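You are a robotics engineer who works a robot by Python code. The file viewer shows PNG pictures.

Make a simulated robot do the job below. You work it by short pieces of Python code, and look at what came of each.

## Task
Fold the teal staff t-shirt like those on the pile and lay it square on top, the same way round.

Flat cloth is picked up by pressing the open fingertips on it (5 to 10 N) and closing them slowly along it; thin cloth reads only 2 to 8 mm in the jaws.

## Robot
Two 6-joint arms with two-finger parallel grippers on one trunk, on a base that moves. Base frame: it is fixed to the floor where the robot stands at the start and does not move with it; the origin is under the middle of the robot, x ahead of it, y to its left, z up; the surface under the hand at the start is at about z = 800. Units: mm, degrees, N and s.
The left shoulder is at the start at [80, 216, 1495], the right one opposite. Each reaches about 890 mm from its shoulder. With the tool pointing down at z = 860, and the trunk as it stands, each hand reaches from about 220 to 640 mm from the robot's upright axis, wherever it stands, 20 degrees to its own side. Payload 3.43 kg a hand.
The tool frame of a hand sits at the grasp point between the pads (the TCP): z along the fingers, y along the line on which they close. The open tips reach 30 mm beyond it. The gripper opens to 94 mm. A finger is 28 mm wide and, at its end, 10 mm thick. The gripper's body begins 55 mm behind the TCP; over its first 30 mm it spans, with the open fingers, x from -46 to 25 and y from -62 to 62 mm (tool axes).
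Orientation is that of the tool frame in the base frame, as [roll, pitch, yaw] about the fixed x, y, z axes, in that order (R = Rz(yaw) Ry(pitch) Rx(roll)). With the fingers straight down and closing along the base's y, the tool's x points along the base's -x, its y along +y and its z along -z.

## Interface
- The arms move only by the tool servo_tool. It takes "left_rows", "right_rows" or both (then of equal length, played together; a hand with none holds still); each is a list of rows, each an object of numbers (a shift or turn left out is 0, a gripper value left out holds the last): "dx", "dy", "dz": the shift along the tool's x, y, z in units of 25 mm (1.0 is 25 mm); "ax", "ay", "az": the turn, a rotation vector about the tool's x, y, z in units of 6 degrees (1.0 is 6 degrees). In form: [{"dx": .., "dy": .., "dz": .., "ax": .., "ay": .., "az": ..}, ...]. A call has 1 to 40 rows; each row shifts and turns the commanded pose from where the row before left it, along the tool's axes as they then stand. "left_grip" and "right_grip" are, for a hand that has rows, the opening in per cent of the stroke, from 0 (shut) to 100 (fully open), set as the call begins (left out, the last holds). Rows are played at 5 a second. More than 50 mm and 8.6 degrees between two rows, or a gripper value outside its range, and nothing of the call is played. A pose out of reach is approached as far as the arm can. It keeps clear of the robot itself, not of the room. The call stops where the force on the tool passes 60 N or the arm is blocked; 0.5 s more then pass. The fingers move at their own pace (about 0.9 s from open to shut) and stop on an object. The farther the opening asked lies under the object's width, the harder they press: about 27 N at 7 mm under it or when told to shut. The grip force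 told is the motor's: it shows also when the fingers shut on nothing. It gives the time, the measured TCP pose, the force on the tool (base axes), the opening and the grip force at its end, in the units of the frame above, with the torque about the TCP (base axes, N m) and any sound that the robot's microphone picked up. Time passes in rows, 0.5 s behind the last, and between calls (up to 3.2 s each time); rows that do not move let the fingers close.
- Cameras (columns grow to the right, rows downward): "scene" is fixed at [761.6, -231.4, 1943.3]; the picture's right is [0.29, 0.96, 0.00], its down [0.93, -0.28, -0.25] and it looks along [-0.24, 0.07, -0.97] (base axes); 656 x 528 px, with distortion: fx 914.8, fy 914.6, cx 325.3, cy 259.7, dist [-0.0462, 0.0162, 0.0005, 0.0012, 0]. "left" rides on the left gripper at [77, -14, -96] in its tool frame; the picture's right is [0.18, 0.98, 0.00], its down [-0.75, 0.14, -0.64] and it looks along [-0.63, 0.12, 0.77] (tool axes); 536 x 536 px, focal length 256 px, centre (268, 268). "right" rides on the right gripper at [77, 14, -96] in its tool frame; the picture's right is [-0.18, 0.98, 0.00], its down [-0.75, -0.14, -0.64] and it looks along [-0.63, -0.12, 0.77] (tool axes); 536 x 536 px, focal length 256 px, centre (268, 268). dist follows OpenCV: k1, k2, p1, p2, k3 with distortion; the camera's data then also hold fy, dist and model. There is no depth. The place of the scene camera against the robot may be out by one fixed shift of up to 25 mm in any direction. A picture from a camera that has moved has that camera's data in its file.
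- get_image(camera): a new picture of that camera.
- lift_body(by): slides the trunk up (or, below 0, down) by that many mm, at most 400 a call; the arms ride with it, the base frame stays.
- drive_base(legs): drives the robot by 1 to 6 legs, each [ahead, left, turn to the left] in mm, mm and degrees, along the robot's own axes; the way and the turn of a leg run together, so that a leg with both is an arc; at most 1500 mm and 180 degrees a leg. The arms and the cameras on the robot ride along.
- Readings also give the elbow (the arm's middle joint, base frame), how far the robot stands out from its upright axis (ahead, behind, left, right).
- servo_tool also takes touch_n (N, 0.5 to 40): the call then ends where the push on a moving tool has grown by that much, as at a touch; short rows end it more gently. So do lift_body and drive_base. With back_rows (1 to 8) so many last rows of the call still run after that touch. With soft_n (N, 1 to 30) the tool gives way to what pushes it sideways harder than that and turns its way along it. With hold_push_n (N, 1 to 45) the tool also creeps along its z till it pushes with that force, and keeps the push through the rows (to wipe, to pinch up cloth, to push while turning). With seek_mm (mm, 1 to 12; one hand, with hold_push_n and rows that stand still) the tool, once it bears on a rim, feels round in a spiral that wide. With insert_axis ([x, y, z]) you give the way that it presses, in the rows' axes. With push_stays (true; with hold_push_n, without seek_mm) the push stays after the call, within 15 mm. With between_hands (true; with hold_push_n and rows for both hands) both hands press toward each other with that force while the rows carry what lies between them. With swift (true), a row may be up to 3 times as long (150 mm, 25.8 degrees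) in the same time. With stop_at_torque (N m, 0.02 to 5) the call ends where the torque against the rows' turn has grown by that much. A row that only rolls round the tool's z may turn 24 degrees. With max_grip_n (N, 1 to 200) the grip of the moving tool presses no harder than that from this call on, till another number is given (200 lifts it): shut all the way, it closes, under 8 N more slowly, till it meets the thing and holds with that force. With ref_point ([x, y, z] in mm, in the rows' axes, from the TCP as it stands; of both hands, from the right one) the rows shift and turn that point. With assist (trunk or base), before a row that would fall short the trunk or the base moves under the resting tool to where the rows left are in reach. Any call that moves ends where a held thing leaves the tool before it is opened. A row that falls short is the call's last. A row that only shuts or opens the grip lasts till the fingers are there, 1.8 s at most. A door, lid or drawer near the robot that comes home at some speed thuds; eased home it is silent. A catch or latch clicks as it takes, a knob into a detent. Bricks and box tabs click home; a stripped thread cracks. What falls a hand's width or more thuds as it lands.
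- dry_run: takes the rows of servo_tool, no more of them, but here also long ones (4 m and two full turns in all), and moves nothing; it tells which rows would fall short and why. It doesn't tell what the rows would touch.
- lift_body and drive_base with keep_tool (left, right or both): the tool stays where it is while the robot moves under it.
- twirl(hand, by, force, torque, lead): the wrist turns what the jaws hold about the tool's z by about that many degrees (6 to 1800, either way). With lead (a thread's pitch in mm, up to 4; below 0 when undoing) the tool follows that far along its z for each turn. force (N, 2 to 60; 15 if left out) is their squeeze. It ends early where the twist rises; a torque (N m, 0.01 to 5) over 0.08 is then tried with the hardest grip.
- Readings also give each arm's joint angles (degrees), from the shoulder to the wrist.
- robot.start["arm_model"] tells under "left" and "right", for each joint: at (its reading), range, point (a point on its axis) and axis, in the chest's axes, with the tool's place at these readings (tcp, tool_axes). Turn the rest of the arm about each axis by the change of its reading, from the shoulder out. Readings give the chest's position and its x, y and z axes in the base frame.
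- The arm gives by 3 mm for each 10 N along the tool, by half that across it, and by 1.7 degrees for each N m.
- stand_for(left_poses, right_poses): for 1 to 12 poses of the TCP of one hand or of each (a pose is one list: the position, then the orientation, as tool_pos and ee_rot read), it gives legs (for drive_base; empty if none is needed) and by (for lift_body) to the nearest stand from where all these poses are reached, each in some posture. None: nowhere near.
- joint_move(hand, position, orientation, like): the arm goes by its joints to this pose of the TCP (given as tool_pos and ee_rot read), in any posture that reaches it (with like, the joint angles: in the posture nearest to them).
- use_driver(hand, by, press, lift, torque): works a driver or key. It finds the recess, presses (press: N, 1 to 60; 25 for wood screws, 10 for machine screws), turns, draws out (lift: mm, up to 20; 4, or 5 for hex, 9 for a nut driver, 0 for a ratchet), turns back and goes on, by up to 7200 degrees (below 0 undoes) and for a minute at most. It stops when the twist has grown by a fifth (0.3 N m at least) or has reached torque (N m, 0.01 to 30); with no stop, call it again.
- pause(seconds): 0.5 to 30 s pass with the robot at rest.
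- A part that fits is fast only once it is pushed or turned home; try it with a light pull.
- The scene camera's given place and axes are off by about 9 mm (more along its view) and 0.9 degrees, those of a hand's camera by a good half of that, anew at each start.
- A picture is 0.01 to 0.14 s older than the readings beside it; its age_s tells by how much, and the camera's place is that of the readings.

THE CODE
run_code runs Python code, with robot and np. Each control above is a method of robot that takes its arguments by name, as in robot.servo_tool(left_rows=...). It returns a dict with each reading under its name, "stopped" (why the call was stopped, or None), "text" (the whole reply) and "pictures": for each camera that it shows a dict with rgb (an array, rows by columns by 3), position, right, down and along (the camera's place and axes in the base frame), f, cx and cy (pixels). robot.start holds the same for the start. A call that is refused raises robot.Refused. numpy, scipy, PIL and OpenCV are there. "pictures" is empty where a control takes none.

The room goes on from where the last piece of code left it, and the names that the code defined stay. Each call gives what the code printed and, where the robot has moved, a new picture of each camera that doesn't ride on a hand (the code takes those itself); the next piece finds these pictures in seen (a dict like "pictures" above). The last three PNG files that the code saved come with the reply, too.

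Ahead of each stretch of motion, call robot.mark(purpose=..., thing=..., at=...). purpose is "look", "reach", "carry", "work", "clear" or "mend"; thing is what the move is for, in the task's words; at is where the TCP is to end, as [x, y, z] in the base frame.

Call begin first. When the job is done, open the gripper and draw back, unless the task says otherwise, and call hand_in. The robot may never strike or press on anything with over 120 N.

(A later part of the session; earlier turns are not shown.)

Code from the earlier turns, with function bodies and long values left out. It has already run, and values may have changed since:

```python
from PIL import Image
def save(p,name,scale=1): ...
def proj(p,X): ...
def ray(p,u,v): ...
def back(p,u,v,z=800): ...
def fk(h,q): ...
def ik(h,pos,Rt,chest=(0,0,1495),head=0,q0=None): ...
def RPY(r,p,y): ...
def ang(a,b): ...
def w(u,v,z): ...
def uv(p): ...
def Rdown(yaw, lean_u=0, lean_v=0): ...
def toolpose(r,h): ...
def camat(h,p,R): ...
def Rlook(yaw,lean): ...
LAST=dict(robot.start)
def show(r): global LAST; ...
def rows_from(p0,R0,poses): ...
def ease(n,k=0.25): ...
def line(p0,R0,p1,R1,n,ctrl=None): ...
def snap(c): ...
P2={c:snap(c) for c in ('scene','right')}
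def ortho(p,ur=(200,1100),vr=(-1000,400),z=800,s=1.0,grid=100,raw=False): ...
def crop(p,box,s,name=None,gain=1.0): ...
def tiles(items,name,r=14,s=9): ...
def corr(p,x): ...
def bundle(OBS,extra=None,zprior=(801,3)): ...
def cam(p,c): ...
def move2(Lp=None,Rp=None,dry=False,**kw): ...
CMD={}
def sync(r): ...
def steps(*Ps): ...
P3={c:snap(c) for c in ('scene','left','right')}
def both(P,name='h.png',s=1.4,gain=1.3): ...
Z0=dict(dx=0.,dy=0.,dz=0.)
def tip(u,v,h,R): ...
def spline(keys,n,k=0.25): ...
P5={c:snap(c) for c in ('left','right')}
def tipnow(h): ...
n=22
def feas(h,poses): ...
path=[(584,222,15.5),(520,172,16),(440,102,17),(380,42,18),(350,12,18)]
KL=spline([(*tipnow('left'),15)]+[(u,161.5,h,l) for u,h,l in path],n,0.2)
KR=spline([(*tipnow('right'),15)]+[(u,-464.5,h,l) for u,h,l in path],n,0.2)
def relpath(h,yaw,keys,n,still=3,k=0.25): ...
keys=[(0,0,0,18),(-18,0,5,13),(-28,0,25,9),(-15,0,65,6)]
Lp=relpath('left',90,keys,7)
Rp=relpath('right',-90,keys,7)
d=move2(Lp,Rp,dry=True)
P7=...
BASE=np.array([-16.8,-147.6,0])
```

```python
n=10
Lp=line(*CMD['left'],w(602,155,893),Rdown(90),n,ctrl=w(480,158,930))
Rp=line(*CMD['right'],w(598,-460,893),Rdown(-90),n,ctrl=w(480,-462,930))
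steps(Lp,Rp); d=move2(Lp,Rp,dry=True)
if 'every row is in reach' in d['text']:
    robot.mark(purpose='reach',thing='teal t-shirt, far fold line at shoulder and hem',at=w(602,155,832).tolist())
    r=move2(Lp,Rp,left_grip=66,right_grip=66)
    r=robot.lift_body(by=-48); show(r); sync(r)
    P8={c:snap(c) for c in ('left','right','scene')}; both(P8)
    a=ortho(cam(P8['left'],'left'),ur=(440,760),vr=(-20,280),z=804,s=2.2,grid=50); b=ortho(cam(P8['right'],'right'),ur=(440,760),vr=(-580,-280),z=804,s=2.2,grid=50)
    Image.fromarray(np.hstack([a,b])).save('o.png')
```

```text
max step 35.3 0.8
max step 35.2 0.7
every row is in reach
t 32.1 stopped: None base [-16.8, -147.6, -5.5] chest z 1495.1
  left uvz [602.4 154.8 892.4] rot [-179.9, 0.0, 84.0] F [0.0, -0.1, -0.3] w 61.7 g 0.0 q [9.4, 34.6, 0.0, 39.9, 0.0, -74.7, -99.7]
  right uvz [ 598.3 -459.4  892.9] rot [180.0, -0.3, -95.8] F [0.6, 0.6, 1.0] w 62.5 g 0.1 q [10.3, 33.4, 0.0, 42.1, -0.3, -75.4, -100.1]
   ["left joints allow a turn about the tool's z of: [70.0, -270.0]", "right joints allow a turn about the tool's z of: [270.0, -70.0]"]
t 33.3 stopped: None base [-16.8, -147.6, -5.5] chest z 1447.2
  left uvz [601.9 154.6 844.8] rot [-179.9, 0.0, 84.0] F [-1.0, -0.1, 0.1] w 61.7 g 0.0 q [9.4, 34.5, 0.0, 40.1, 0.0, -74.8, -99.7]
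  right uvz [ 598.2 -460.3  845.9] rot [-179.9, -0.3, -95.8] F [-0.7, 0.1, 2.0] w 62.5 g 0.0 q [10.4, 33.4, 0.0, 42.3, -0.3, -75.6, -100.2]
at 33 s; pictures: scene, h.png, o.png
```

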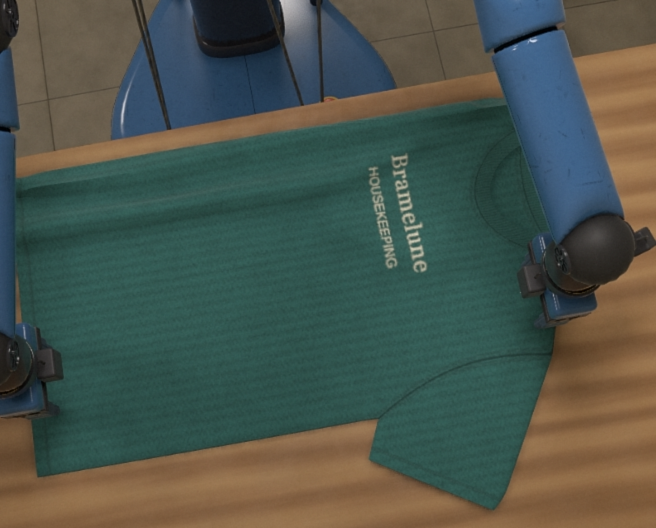

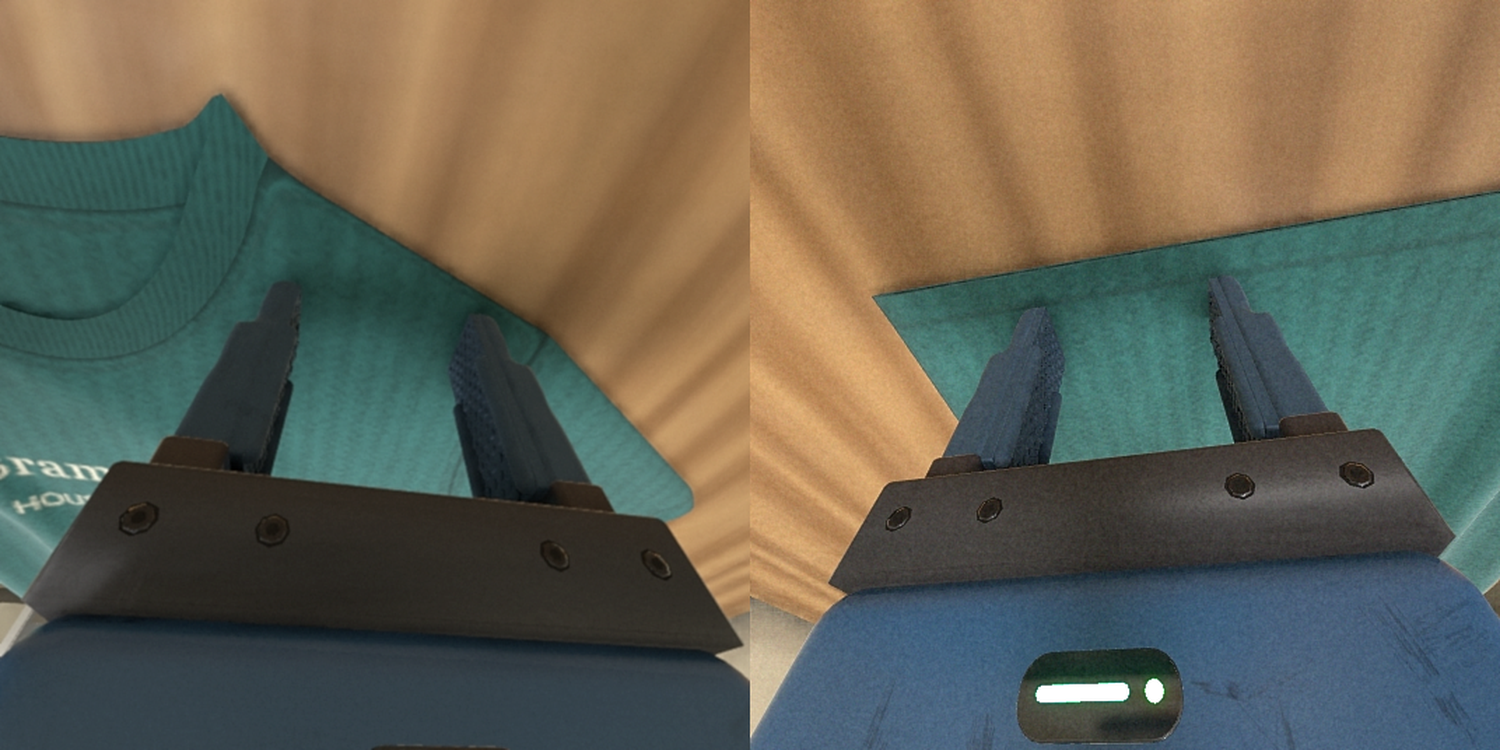

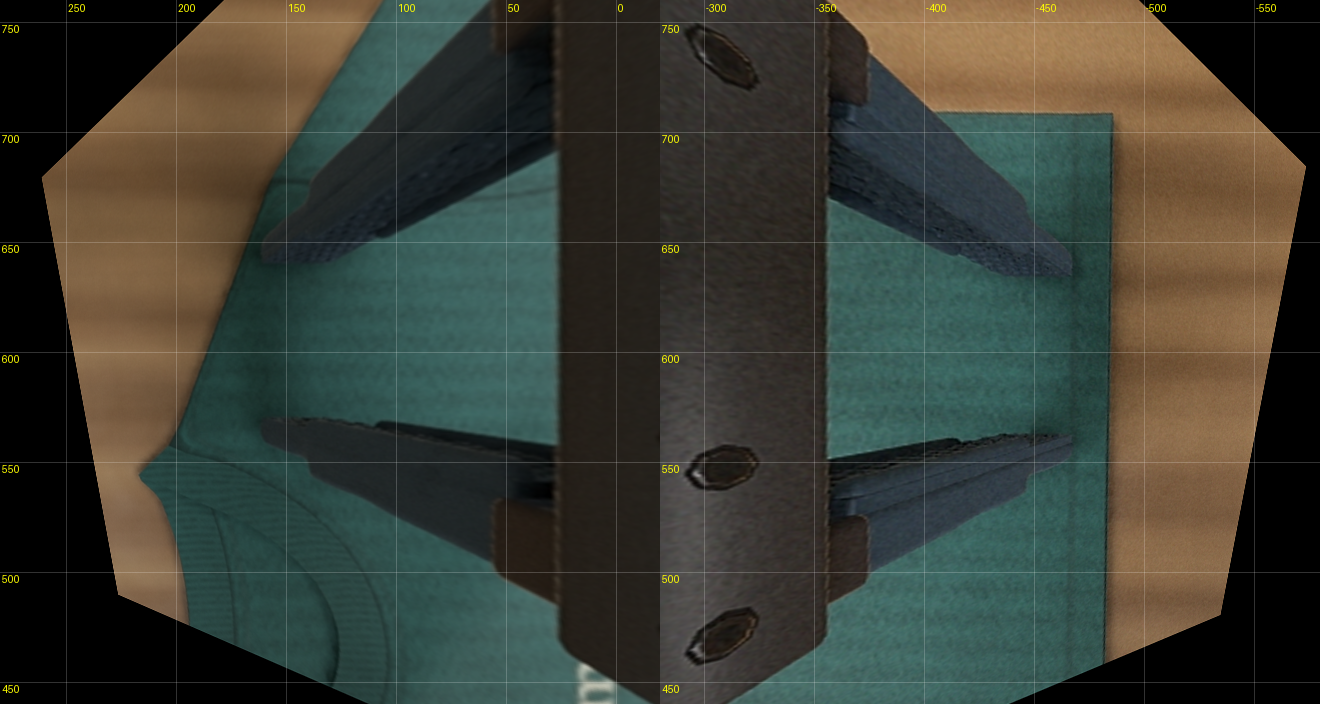

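```python
def down_rows(h,z,n_still=5):
    dz=(CMD[h][0][2]-z)/25
    return [dict(dz=float(dz*.6)),dict(dz=float(dz*.4))]+[Z0]*n_still
r=robot.servo_tool(left_rows=down_rows('left',834),right_rows=down_rows('right',834),hold_push_n=7); show(r); sync(r)
if min(r['left_ft_force'][2],r['right_ft_force'][2])>4.5:
    robot.mark(purpose='work',thing='teal t-shirt, pinch the far fold line',at=w(602,155,832).tolist())
    rows=[Z0]*6
    r=robot.servo_tool(left_rows=rows,right_rows=rows,hold_push_n=7,left_grip=0,right_grip=0); show(r); sync(r)
    P9={c:snap(c) for c in ('left','right','scene')}; both(P9)
    ortho(cam(P9['scene'],'scene'),ur=(230,980),vr=(-560,300),z=805,s=1.3,grid=50).save('c.png')
```

```text
t 34.9 stopped: None base [-16.8, -147.6, -5.5] chest z 1447.3
  left uvz [602.9 154.8 832.4] rot [180.0, -0.1, 84.0] F [-0.3, 0.6, 6.2] w 61.7 g 0.2 q [9.4, 37.0, 0.0, 33.0, -0.1, -70.1, -99.7]
  right uvz [ 598.  -460.3  832.7] rot [-179.9, -0.3, -95.8] F [-1.6, 0.6, 6.4] w 62.5 g 0.2 q [10.4, 35.4, 0.0, 36.1, -0.3, -71.4, -100.2]
   ["left joints allow a turn about the tool's z of: [70.0, -270.0]", "right joints allow a turn about the tool's z of: [270.0, -70.0]"]
t 41.3 stopped: None base [-16.8, -147.6, -5.5] chest z 1447.2
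  left uvz [602.3 154.9 832.4] rot [-179.9, 0.2, 84.2] F [0.0, 0.0, 8.8] w 5.5 g 6.6 q [9.5, 37.1, 0.0, 32.8, 0.2, -70.0, -99.7]
  right uvz [ 599.  -460.2  832.8] rot [-179.6, -0.3, -95.8] F [0.1, 1.7, 6.6] w 6.1 g 4.2 q [10.4, 35.5, 0.0, 35.8, -0.3, -71.0, -100.2]
   ["left joints allow a turn about the tool's z of: [70.0, -270.0]", "right joints allow a turn about the tool's z of: [270.0, -70.0]"]
at 41 s; pictures: scene, h.png, c.png
```

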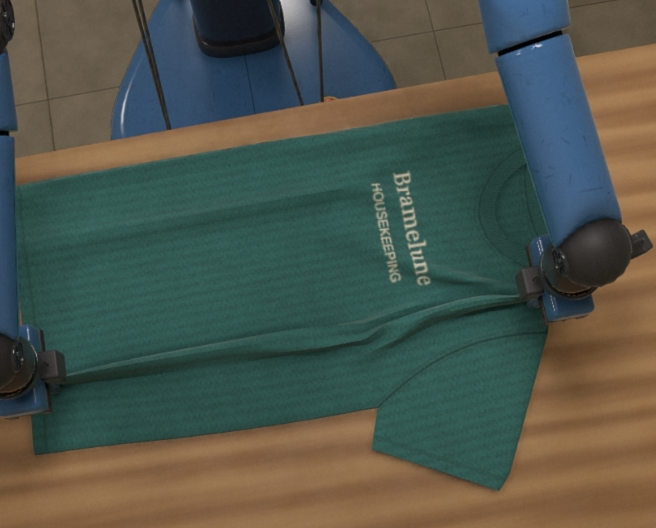

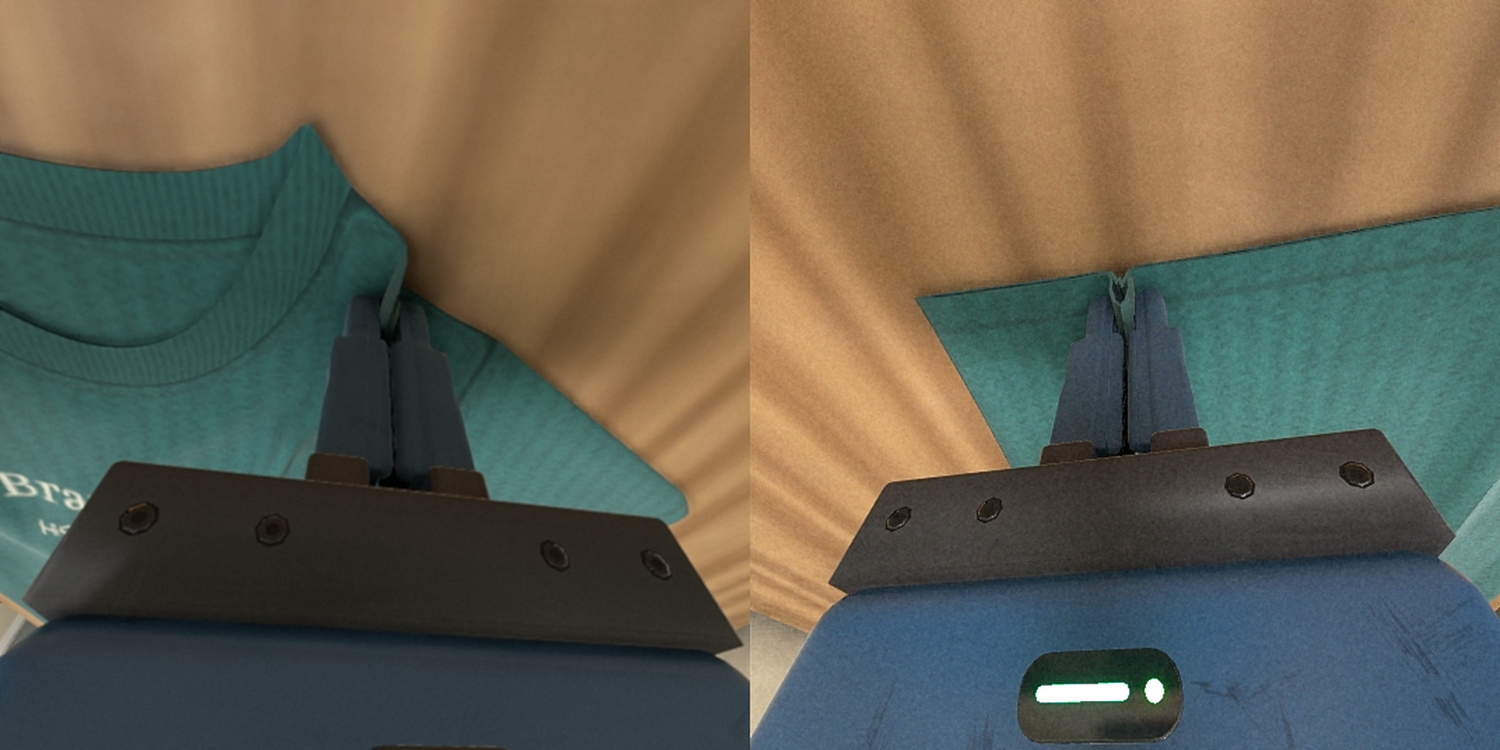

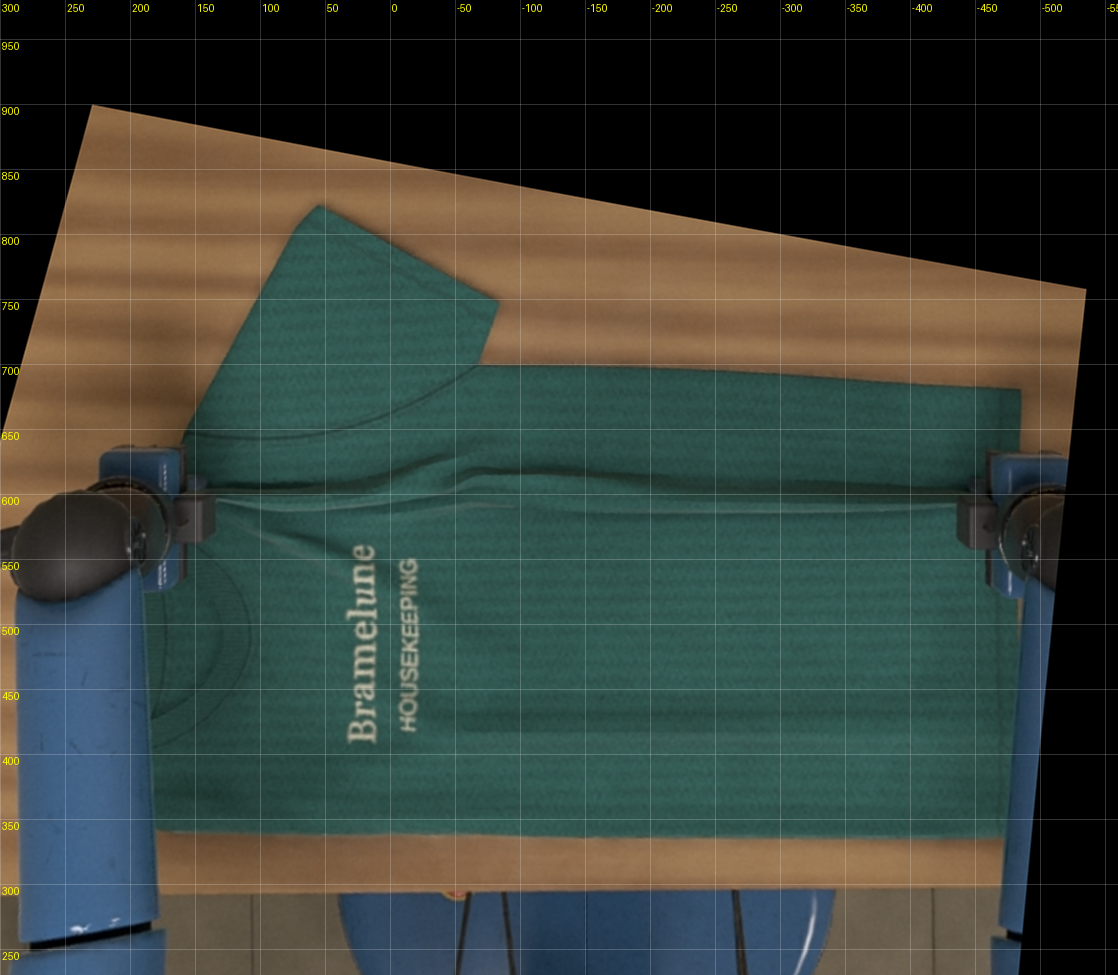

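```python
n=20
path=[(562,58,3),(500,130,9),(430,196,15),(364,242,20)]
KL=spline([(*tipnow('left'),0)]+[(u+2,158.5,h,l) for u,h,l in path],n,0.2)
KR=spline([(*tipnow('right'),0)]+[(u-2,-464,h,l) for u,h,l in path],n,0.2)
Lp=[tip(u,v,h,Rdown(90,l)) for u,v,h,l in KL]; Rp=[tip(u,v,h,Rdown(-90,l)) for u,v,h,l in KR]
steps(Lp,Rp); d=move2(Lp,Rp,dry=True)
if 'every row is in reach' in d['text']:
    robot.mark(purpose='work',thing='teal t-shirt, fold the far side under',at=Lp[-1][0].tolist())
    r=move2(Lp,Rp)
    P10={c:snap(c) for c in ('left','right','scene')}; both(P10)
    ortho(cam(P10['scene'],'scene'),ur=(230,980),vr=(-560,300),z=805,s=1.3,grid=50).save('c.png')
```

```text
max step 20.7 1.3
max step 20.7 1.4
every row is in reach
t 45.7 stopped: None base [-16.8, -147.6, -5.5] chest z 1447.2
  left uvz [ 355.1  158.8 1069.6] rot [160.2, 0.1, 84.2] F [0.8, 0.3, -2.6] w 5.2 g 5.5 q [23.8, -11.8, 0.0, 142.2, 8.6, -112.0, -109.4]
  right uvz [ 352.2 -463.7 1070.4] rot [-160.4, -0.1, -95.6] F [-0.2, 1.3, 0.3] w 6.0 g 3.5 q [25.9, -11.5, 0.0, 142.2, 9.0, -112.6, -111.2]
   ["left joints allow a turn about the tool's z of: [60.0, -280.0]", "right joints allow a turn about the tool's z of: [280.0, -60.0]"]
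at 47 s; pictures: scene, h.png, c.png
```

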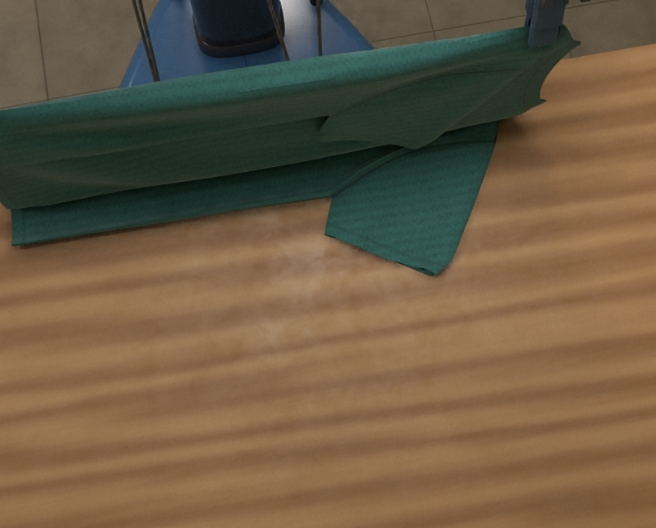

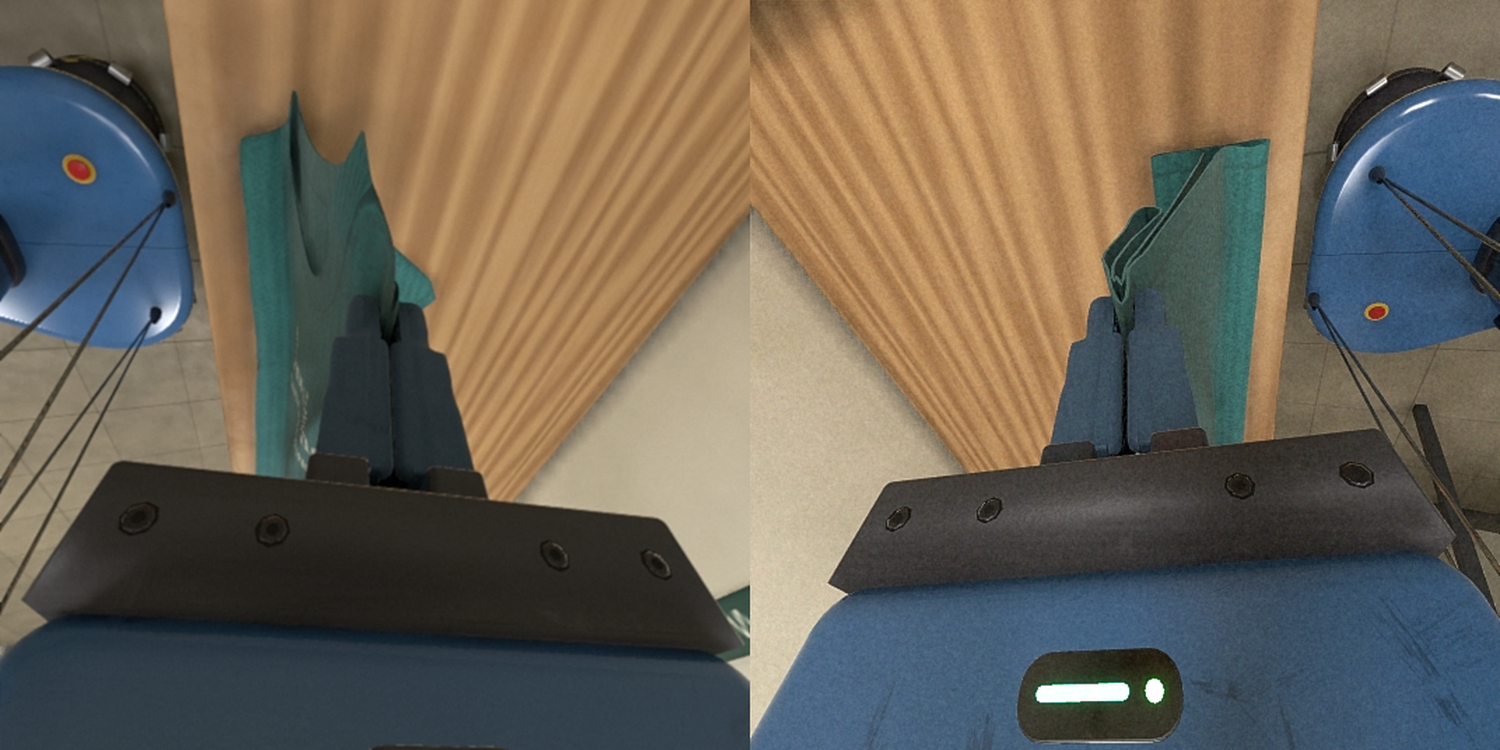

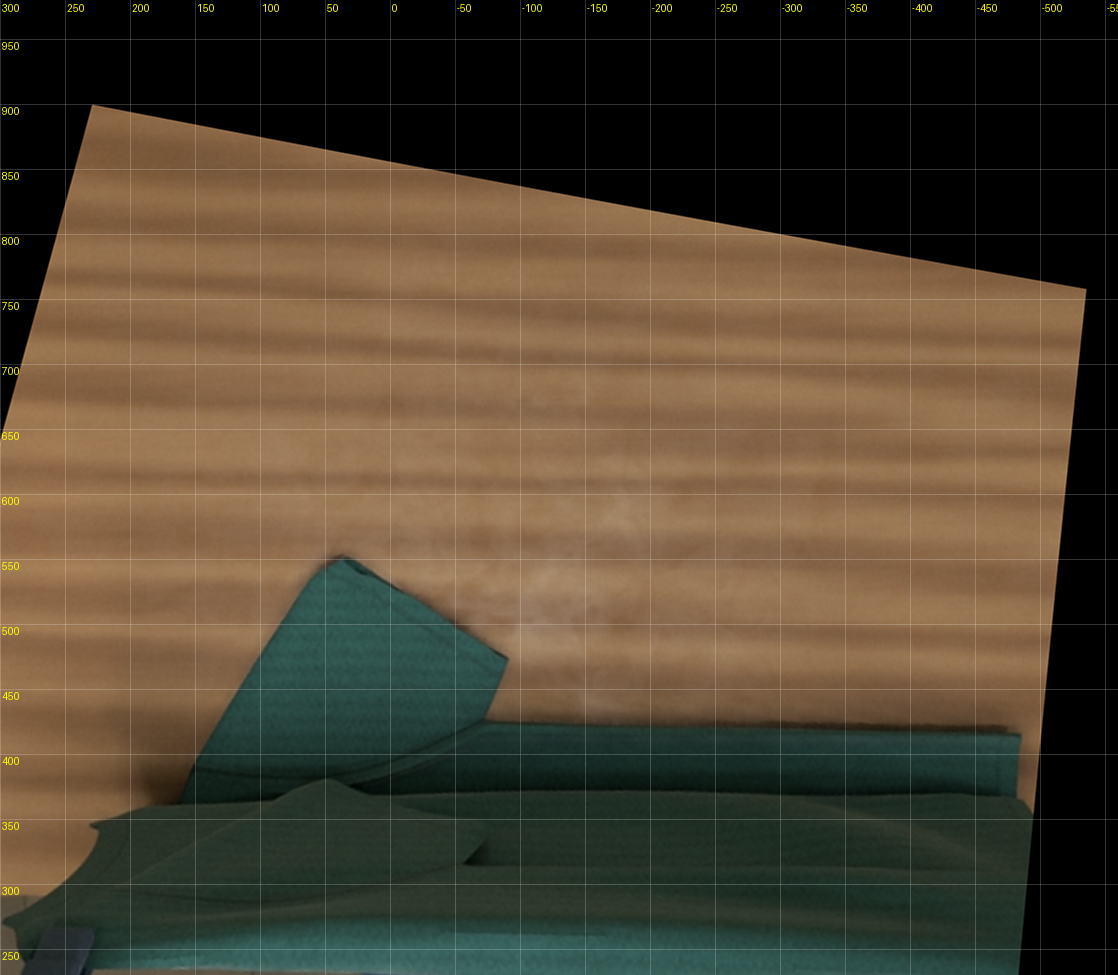

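```python
crop(P10['scene'],(290,60,590,290),4,'a.png',1.9)
cl=cam(P10['left'],'left'); cr=cam(P10['right'],'right')
crop(P10['right'],(220,80,400,260),5,'b.png',1.6)
a=ortho(cl,ur=(270,600),vr=(-200,280),z=812,s=1.5,grid=50); b=ortho(cr,ur=(270,600),vr=(-580,-100),z=812,s=1.5,grid=50)
Image.fromarray(np.hstack([a,b])).save('o.png')
print(tipnow('left'),tipnow('right'))
```

```text
[365.25051373 158.6852375  238.87361992] [ 362.26085712 -463.74441483  239.63831946]
at 47 s; pictures: a.png, b.png, o.png
```

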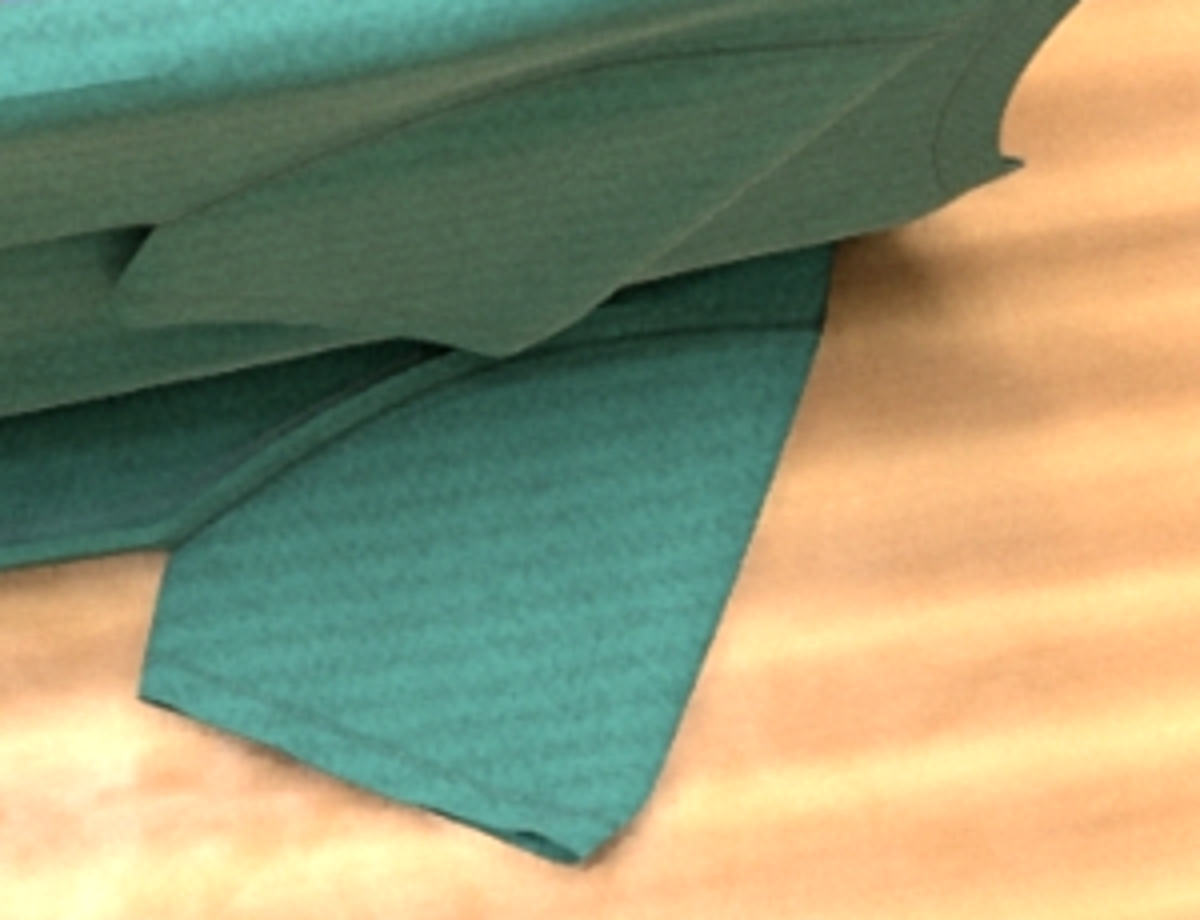

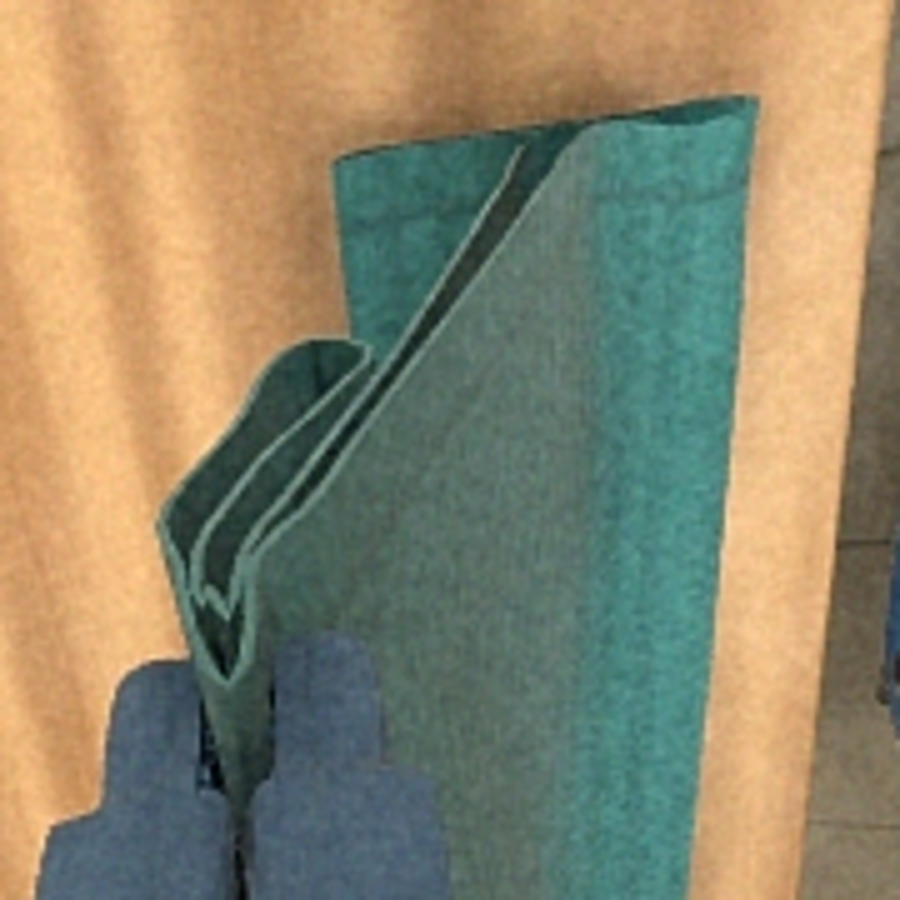

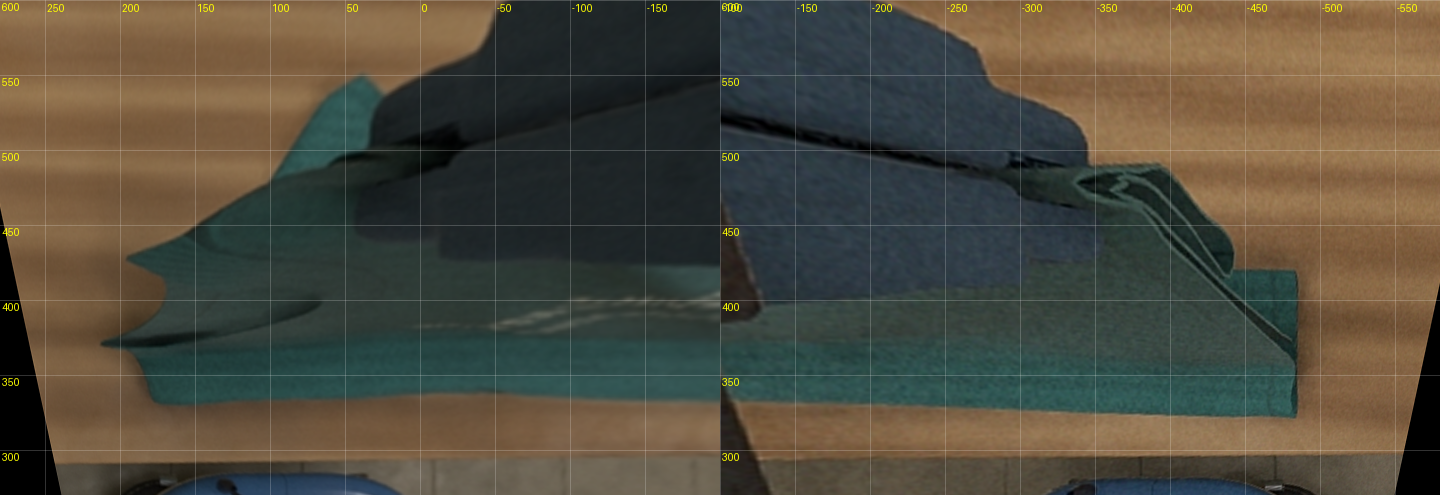

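```python
n=22
path=[(378,214,18),(425,177,12),(485,124,4),(540,65,-4),(578,13,-10)]
KL=spline([(*tipnow('left'),20)]+[(u+2,159.5,h,l) for u,h,l in path],n,0.2)
KR=spline([(*tipnow('right'),20)]+[(u-3,-464.5,h,l) for u,h,l in path],n,0.2)
Lp=[tip(u,v,h,Rdown(90,l)) for u,v,h,l in KL]; Rp=[tip(u,v,h,Rdown(-90,l)) for u,v,h,l in KR]
steps(Lp,Rp); d=move2(Lp,Rp,dry=True)
if 'every row is in reach' in d['text']:
    robot.mark(purpose='work',thing='teal t-shirt, fold the far side under',at=Lp[-1][0].tolist())
    r=move2(Lp,Rp)
    P11={c:snap(c) for c in ('left','right','scene')}; both(P11)
    ortho(cam(P11['scene'],'scene'),ur=(230,780),vr=(-560,300),z=808,s=1.5,grid=50).save('c.png')
```

```text
max step 17.9 1.8
max step 18.1 1.8
every row is in reach
t 51.7 stopped: None base [-16.8, -147.6, -5.5] chest z 1447.2
  left uvz [586.5 159.5 844.7] rot [-170.2, -0.2, 84.2] F [0.2, -0.5, 1.4] w 5.2 g 4.8 q [9.5, 43.0, 0.0, 23.5, -1.9, -76.2, -99.0]
  right uvz [ 581.2 -464.3  845.2] rot [169.9, 0.3, -95.9] F [0.2, 1.5, 0.7] w 6.0 g 3.9 q [10.7, 41.4, 0.0, 26.8, -1.6, -78.2, -100.1]
   ["left joints allow a turn about the tool's z of: [70.0, -270.0]", "right joints allow a turn about the tool's z of: [270.0, -70.0]"]
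at 52 s; pictures: scene, h.png, c.png
```

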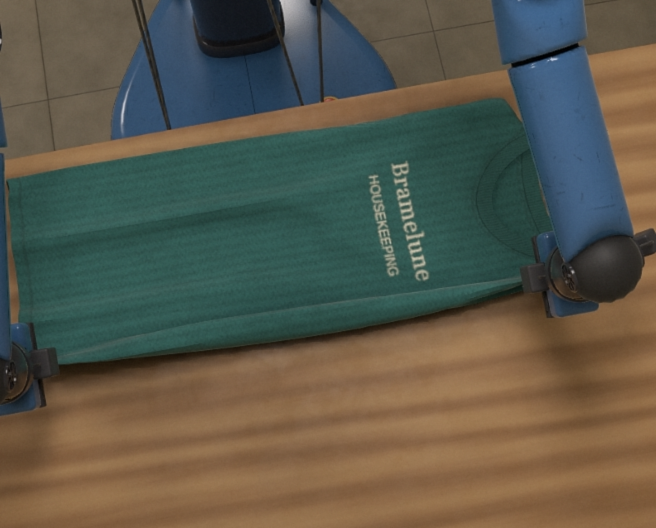

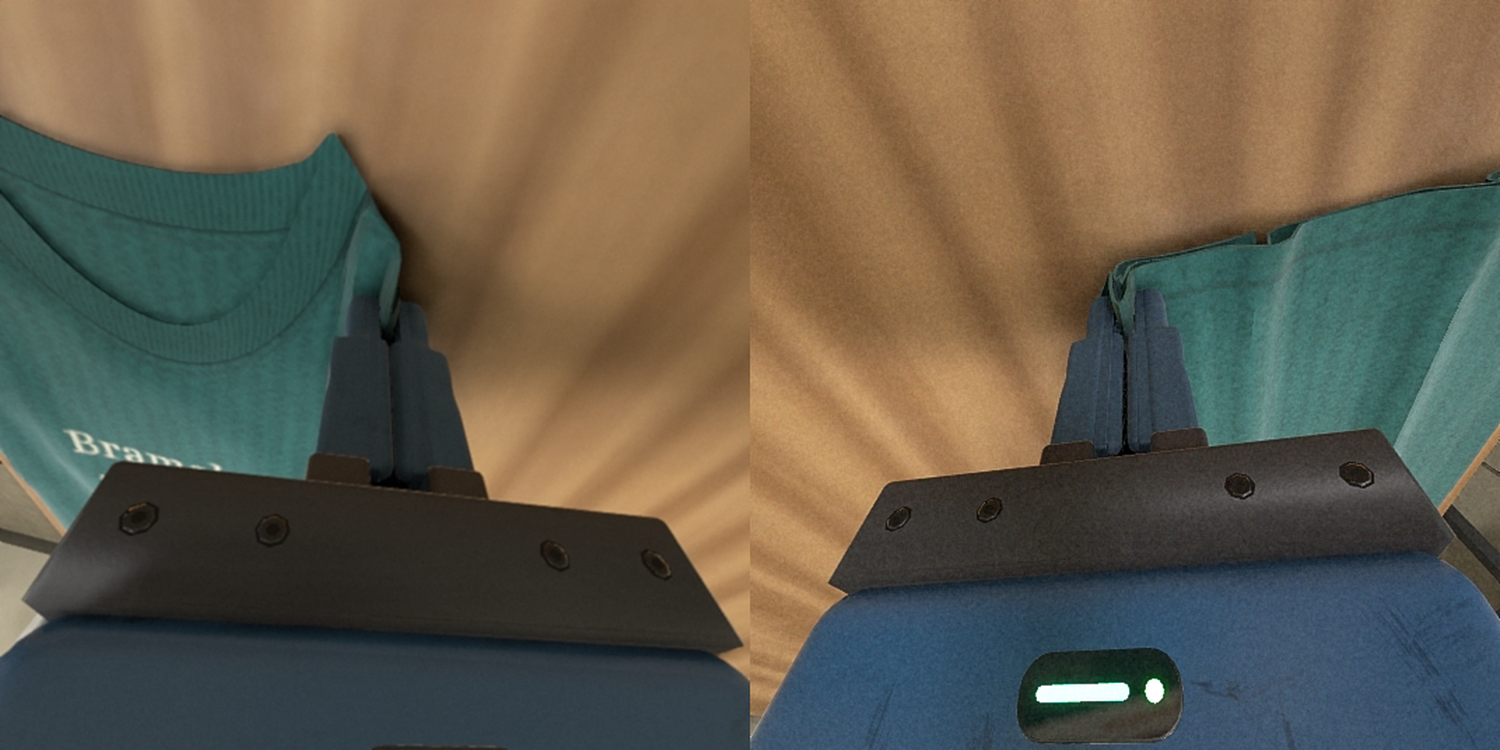

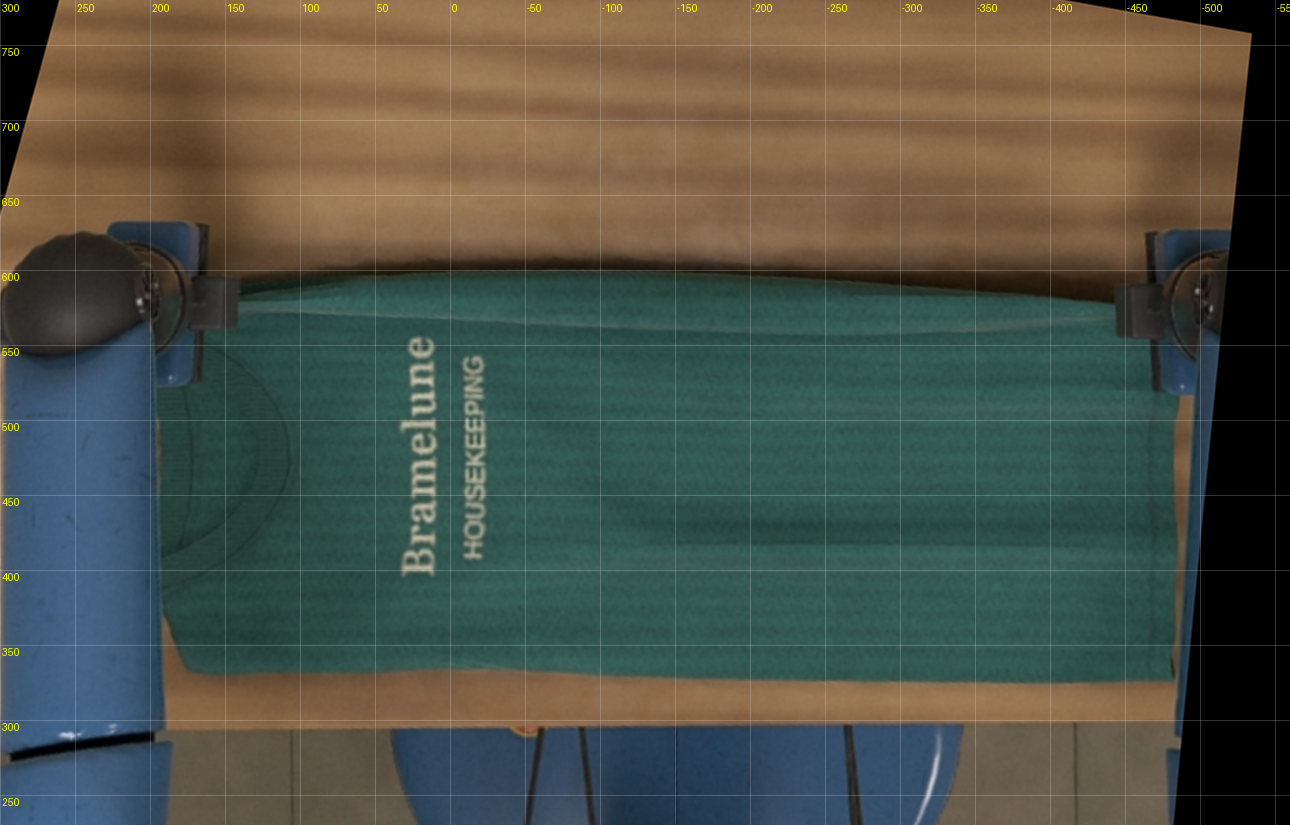

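```python
keys=[(0,0,0,-10),(18,0,5,-5),(30,0,25,-2),(20,0,70,0)]
Lp=relpath('left',90,keys,7); Rp=relpath('right',-90,keys,7)
steps(Lp,Rp); d=move2(Lp,Rp,dry=True)
if 'every row is in reach' in d['text']:
    robot.mark(purpose='clear',thing='teal t-shirt, far fold',at=Lp[-1][0].tolist())
    r=move2(Lp,Rp,left_grip=35,right_grip=35)
    P12={c:snap(c) for c in ('left','right','scene')}; both(P12)
    ortho(cam(P12['scene'],'scene'),ur=(230,780),vr=(-560,300),z=810,s=1.5,grid=50).save('c.png')
```

```text
max step 16.0 3.3
max step 16.0 3.3
every row is in reach
t 54.7 stopped: None base [-16.8, -147.6, -5.5] chest z 1447.2
  left uvz [600.5 160.5 915.3] rot [-179.6, 0.2, 84.7] F [0.6, 1.3, 0.0] w 33.2 g 0.0 q [10.1, 30.3, 0.0, 60.6, 0.1, -91.3, -99.8]
  right uvz [ 595.5 -464.4  916.4] rot [180.0, 0.1, -95.4] F [-0.1, 1.2, 0.8] w 33.0 g 0.1 q [11.1, 29.2, 0.0, 62.6, 0.1, -91.8, -101.3]
   ["left joints allow a turn about the tool's z of: [70.0, -270.0]", "right joints allow a turn about the tool's z of: [270.0, -70.0]"]
at 55 s; pictures: scene, h.png, c.png
```

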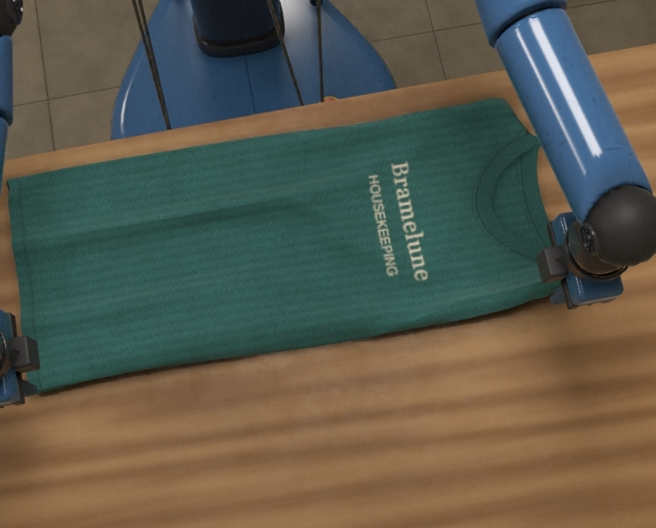

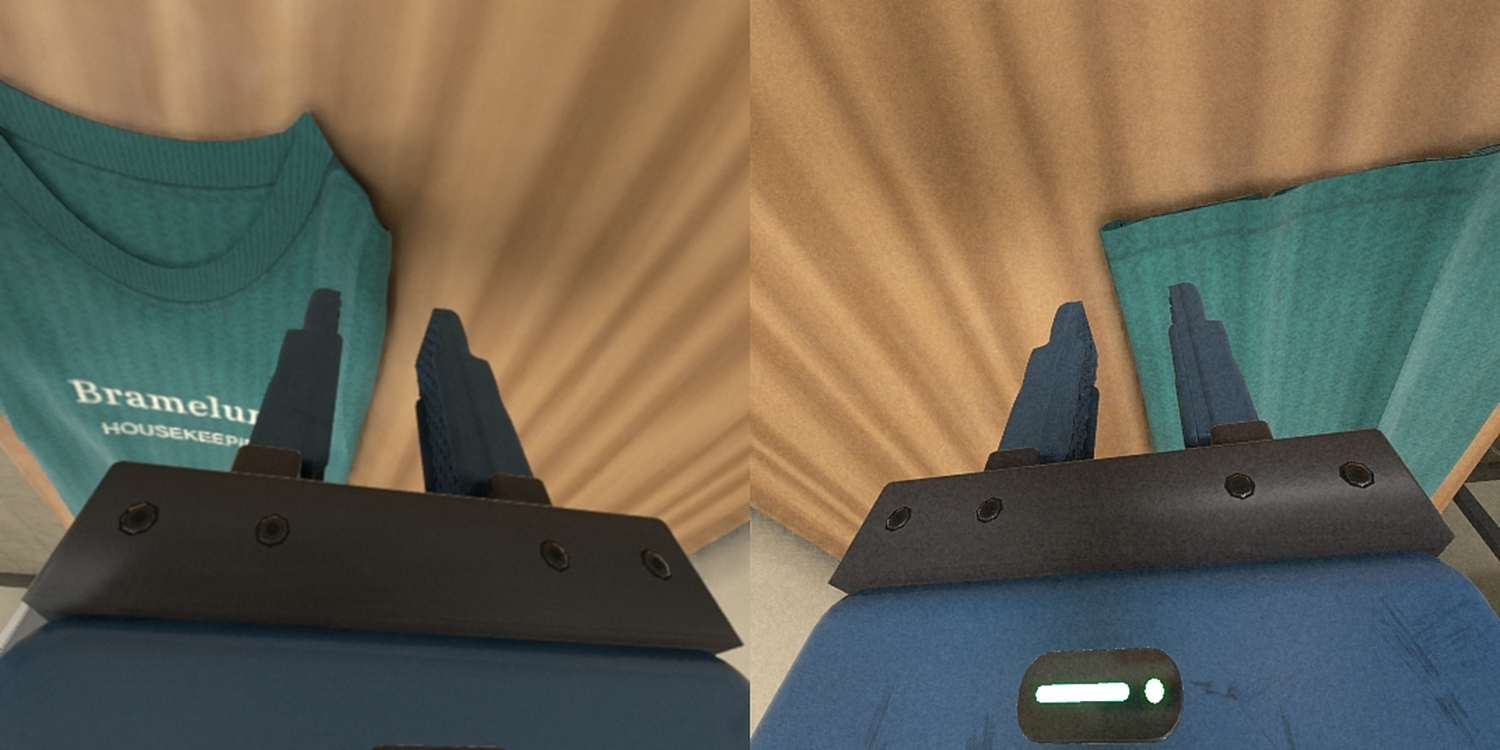

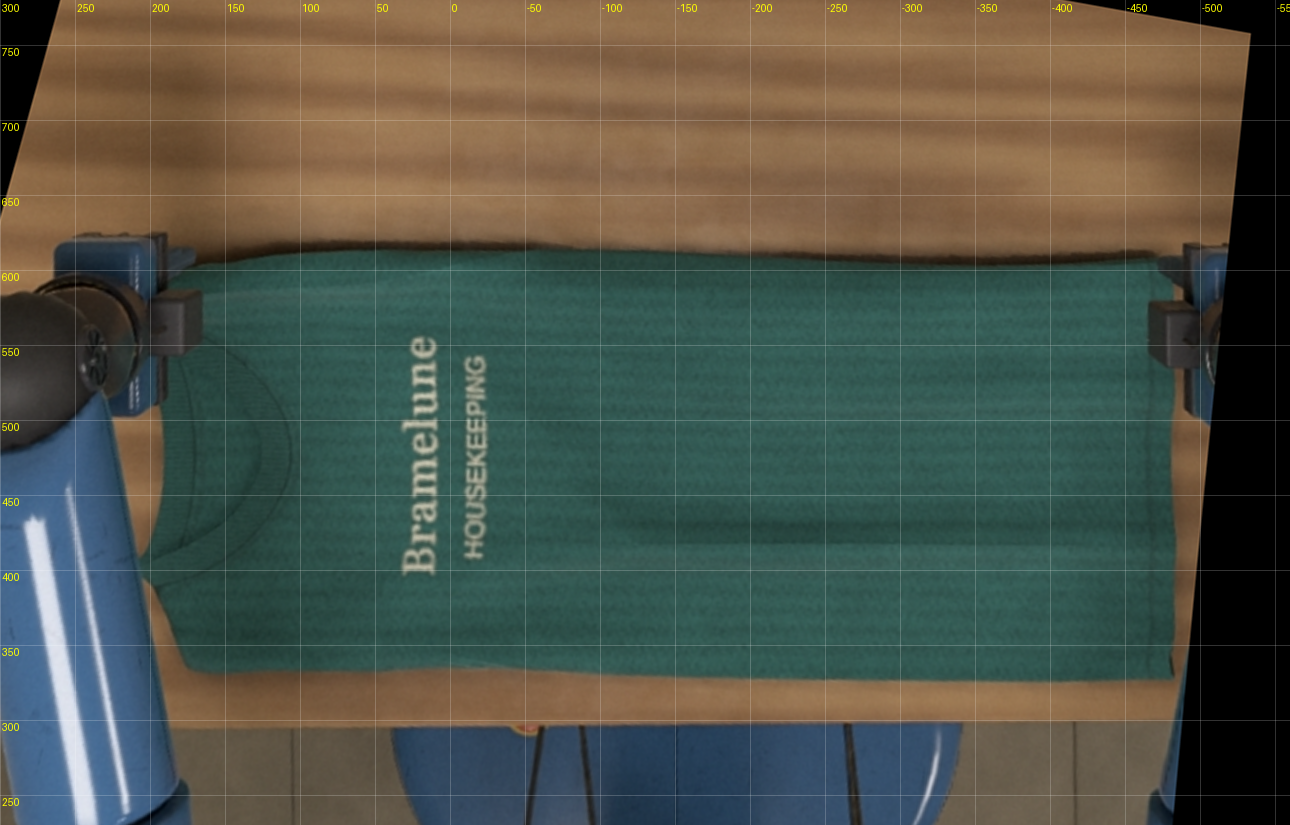

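```python
a=ortho(cam(P10['left'],'left'),ur=(-600,500),vr=(-1900,400),z=0,s=.55,grid=200)
b=ortho(cam(P7['left'],'left'),ur=(-600,500),vr=(-1900,400),z=0,s=.55,grid=200)
Image.fromarray(np.vstack([a,b])).save('a.png')
ims=[crop(P['left'],(0,300,140,500),3.2,gain=1.4) for P in (P3,P5,P7,P12)]
Image.fromarray(np.hstack(ims)).save('b.png')
ortho(cam(P2['right'],'right'),ur=(200,1300),vr=(-1800,-400),z=800,s=.8,grid=100).save('c.png')
```

```text
at 55 s; pictures: a.png, b.png, c.png
```

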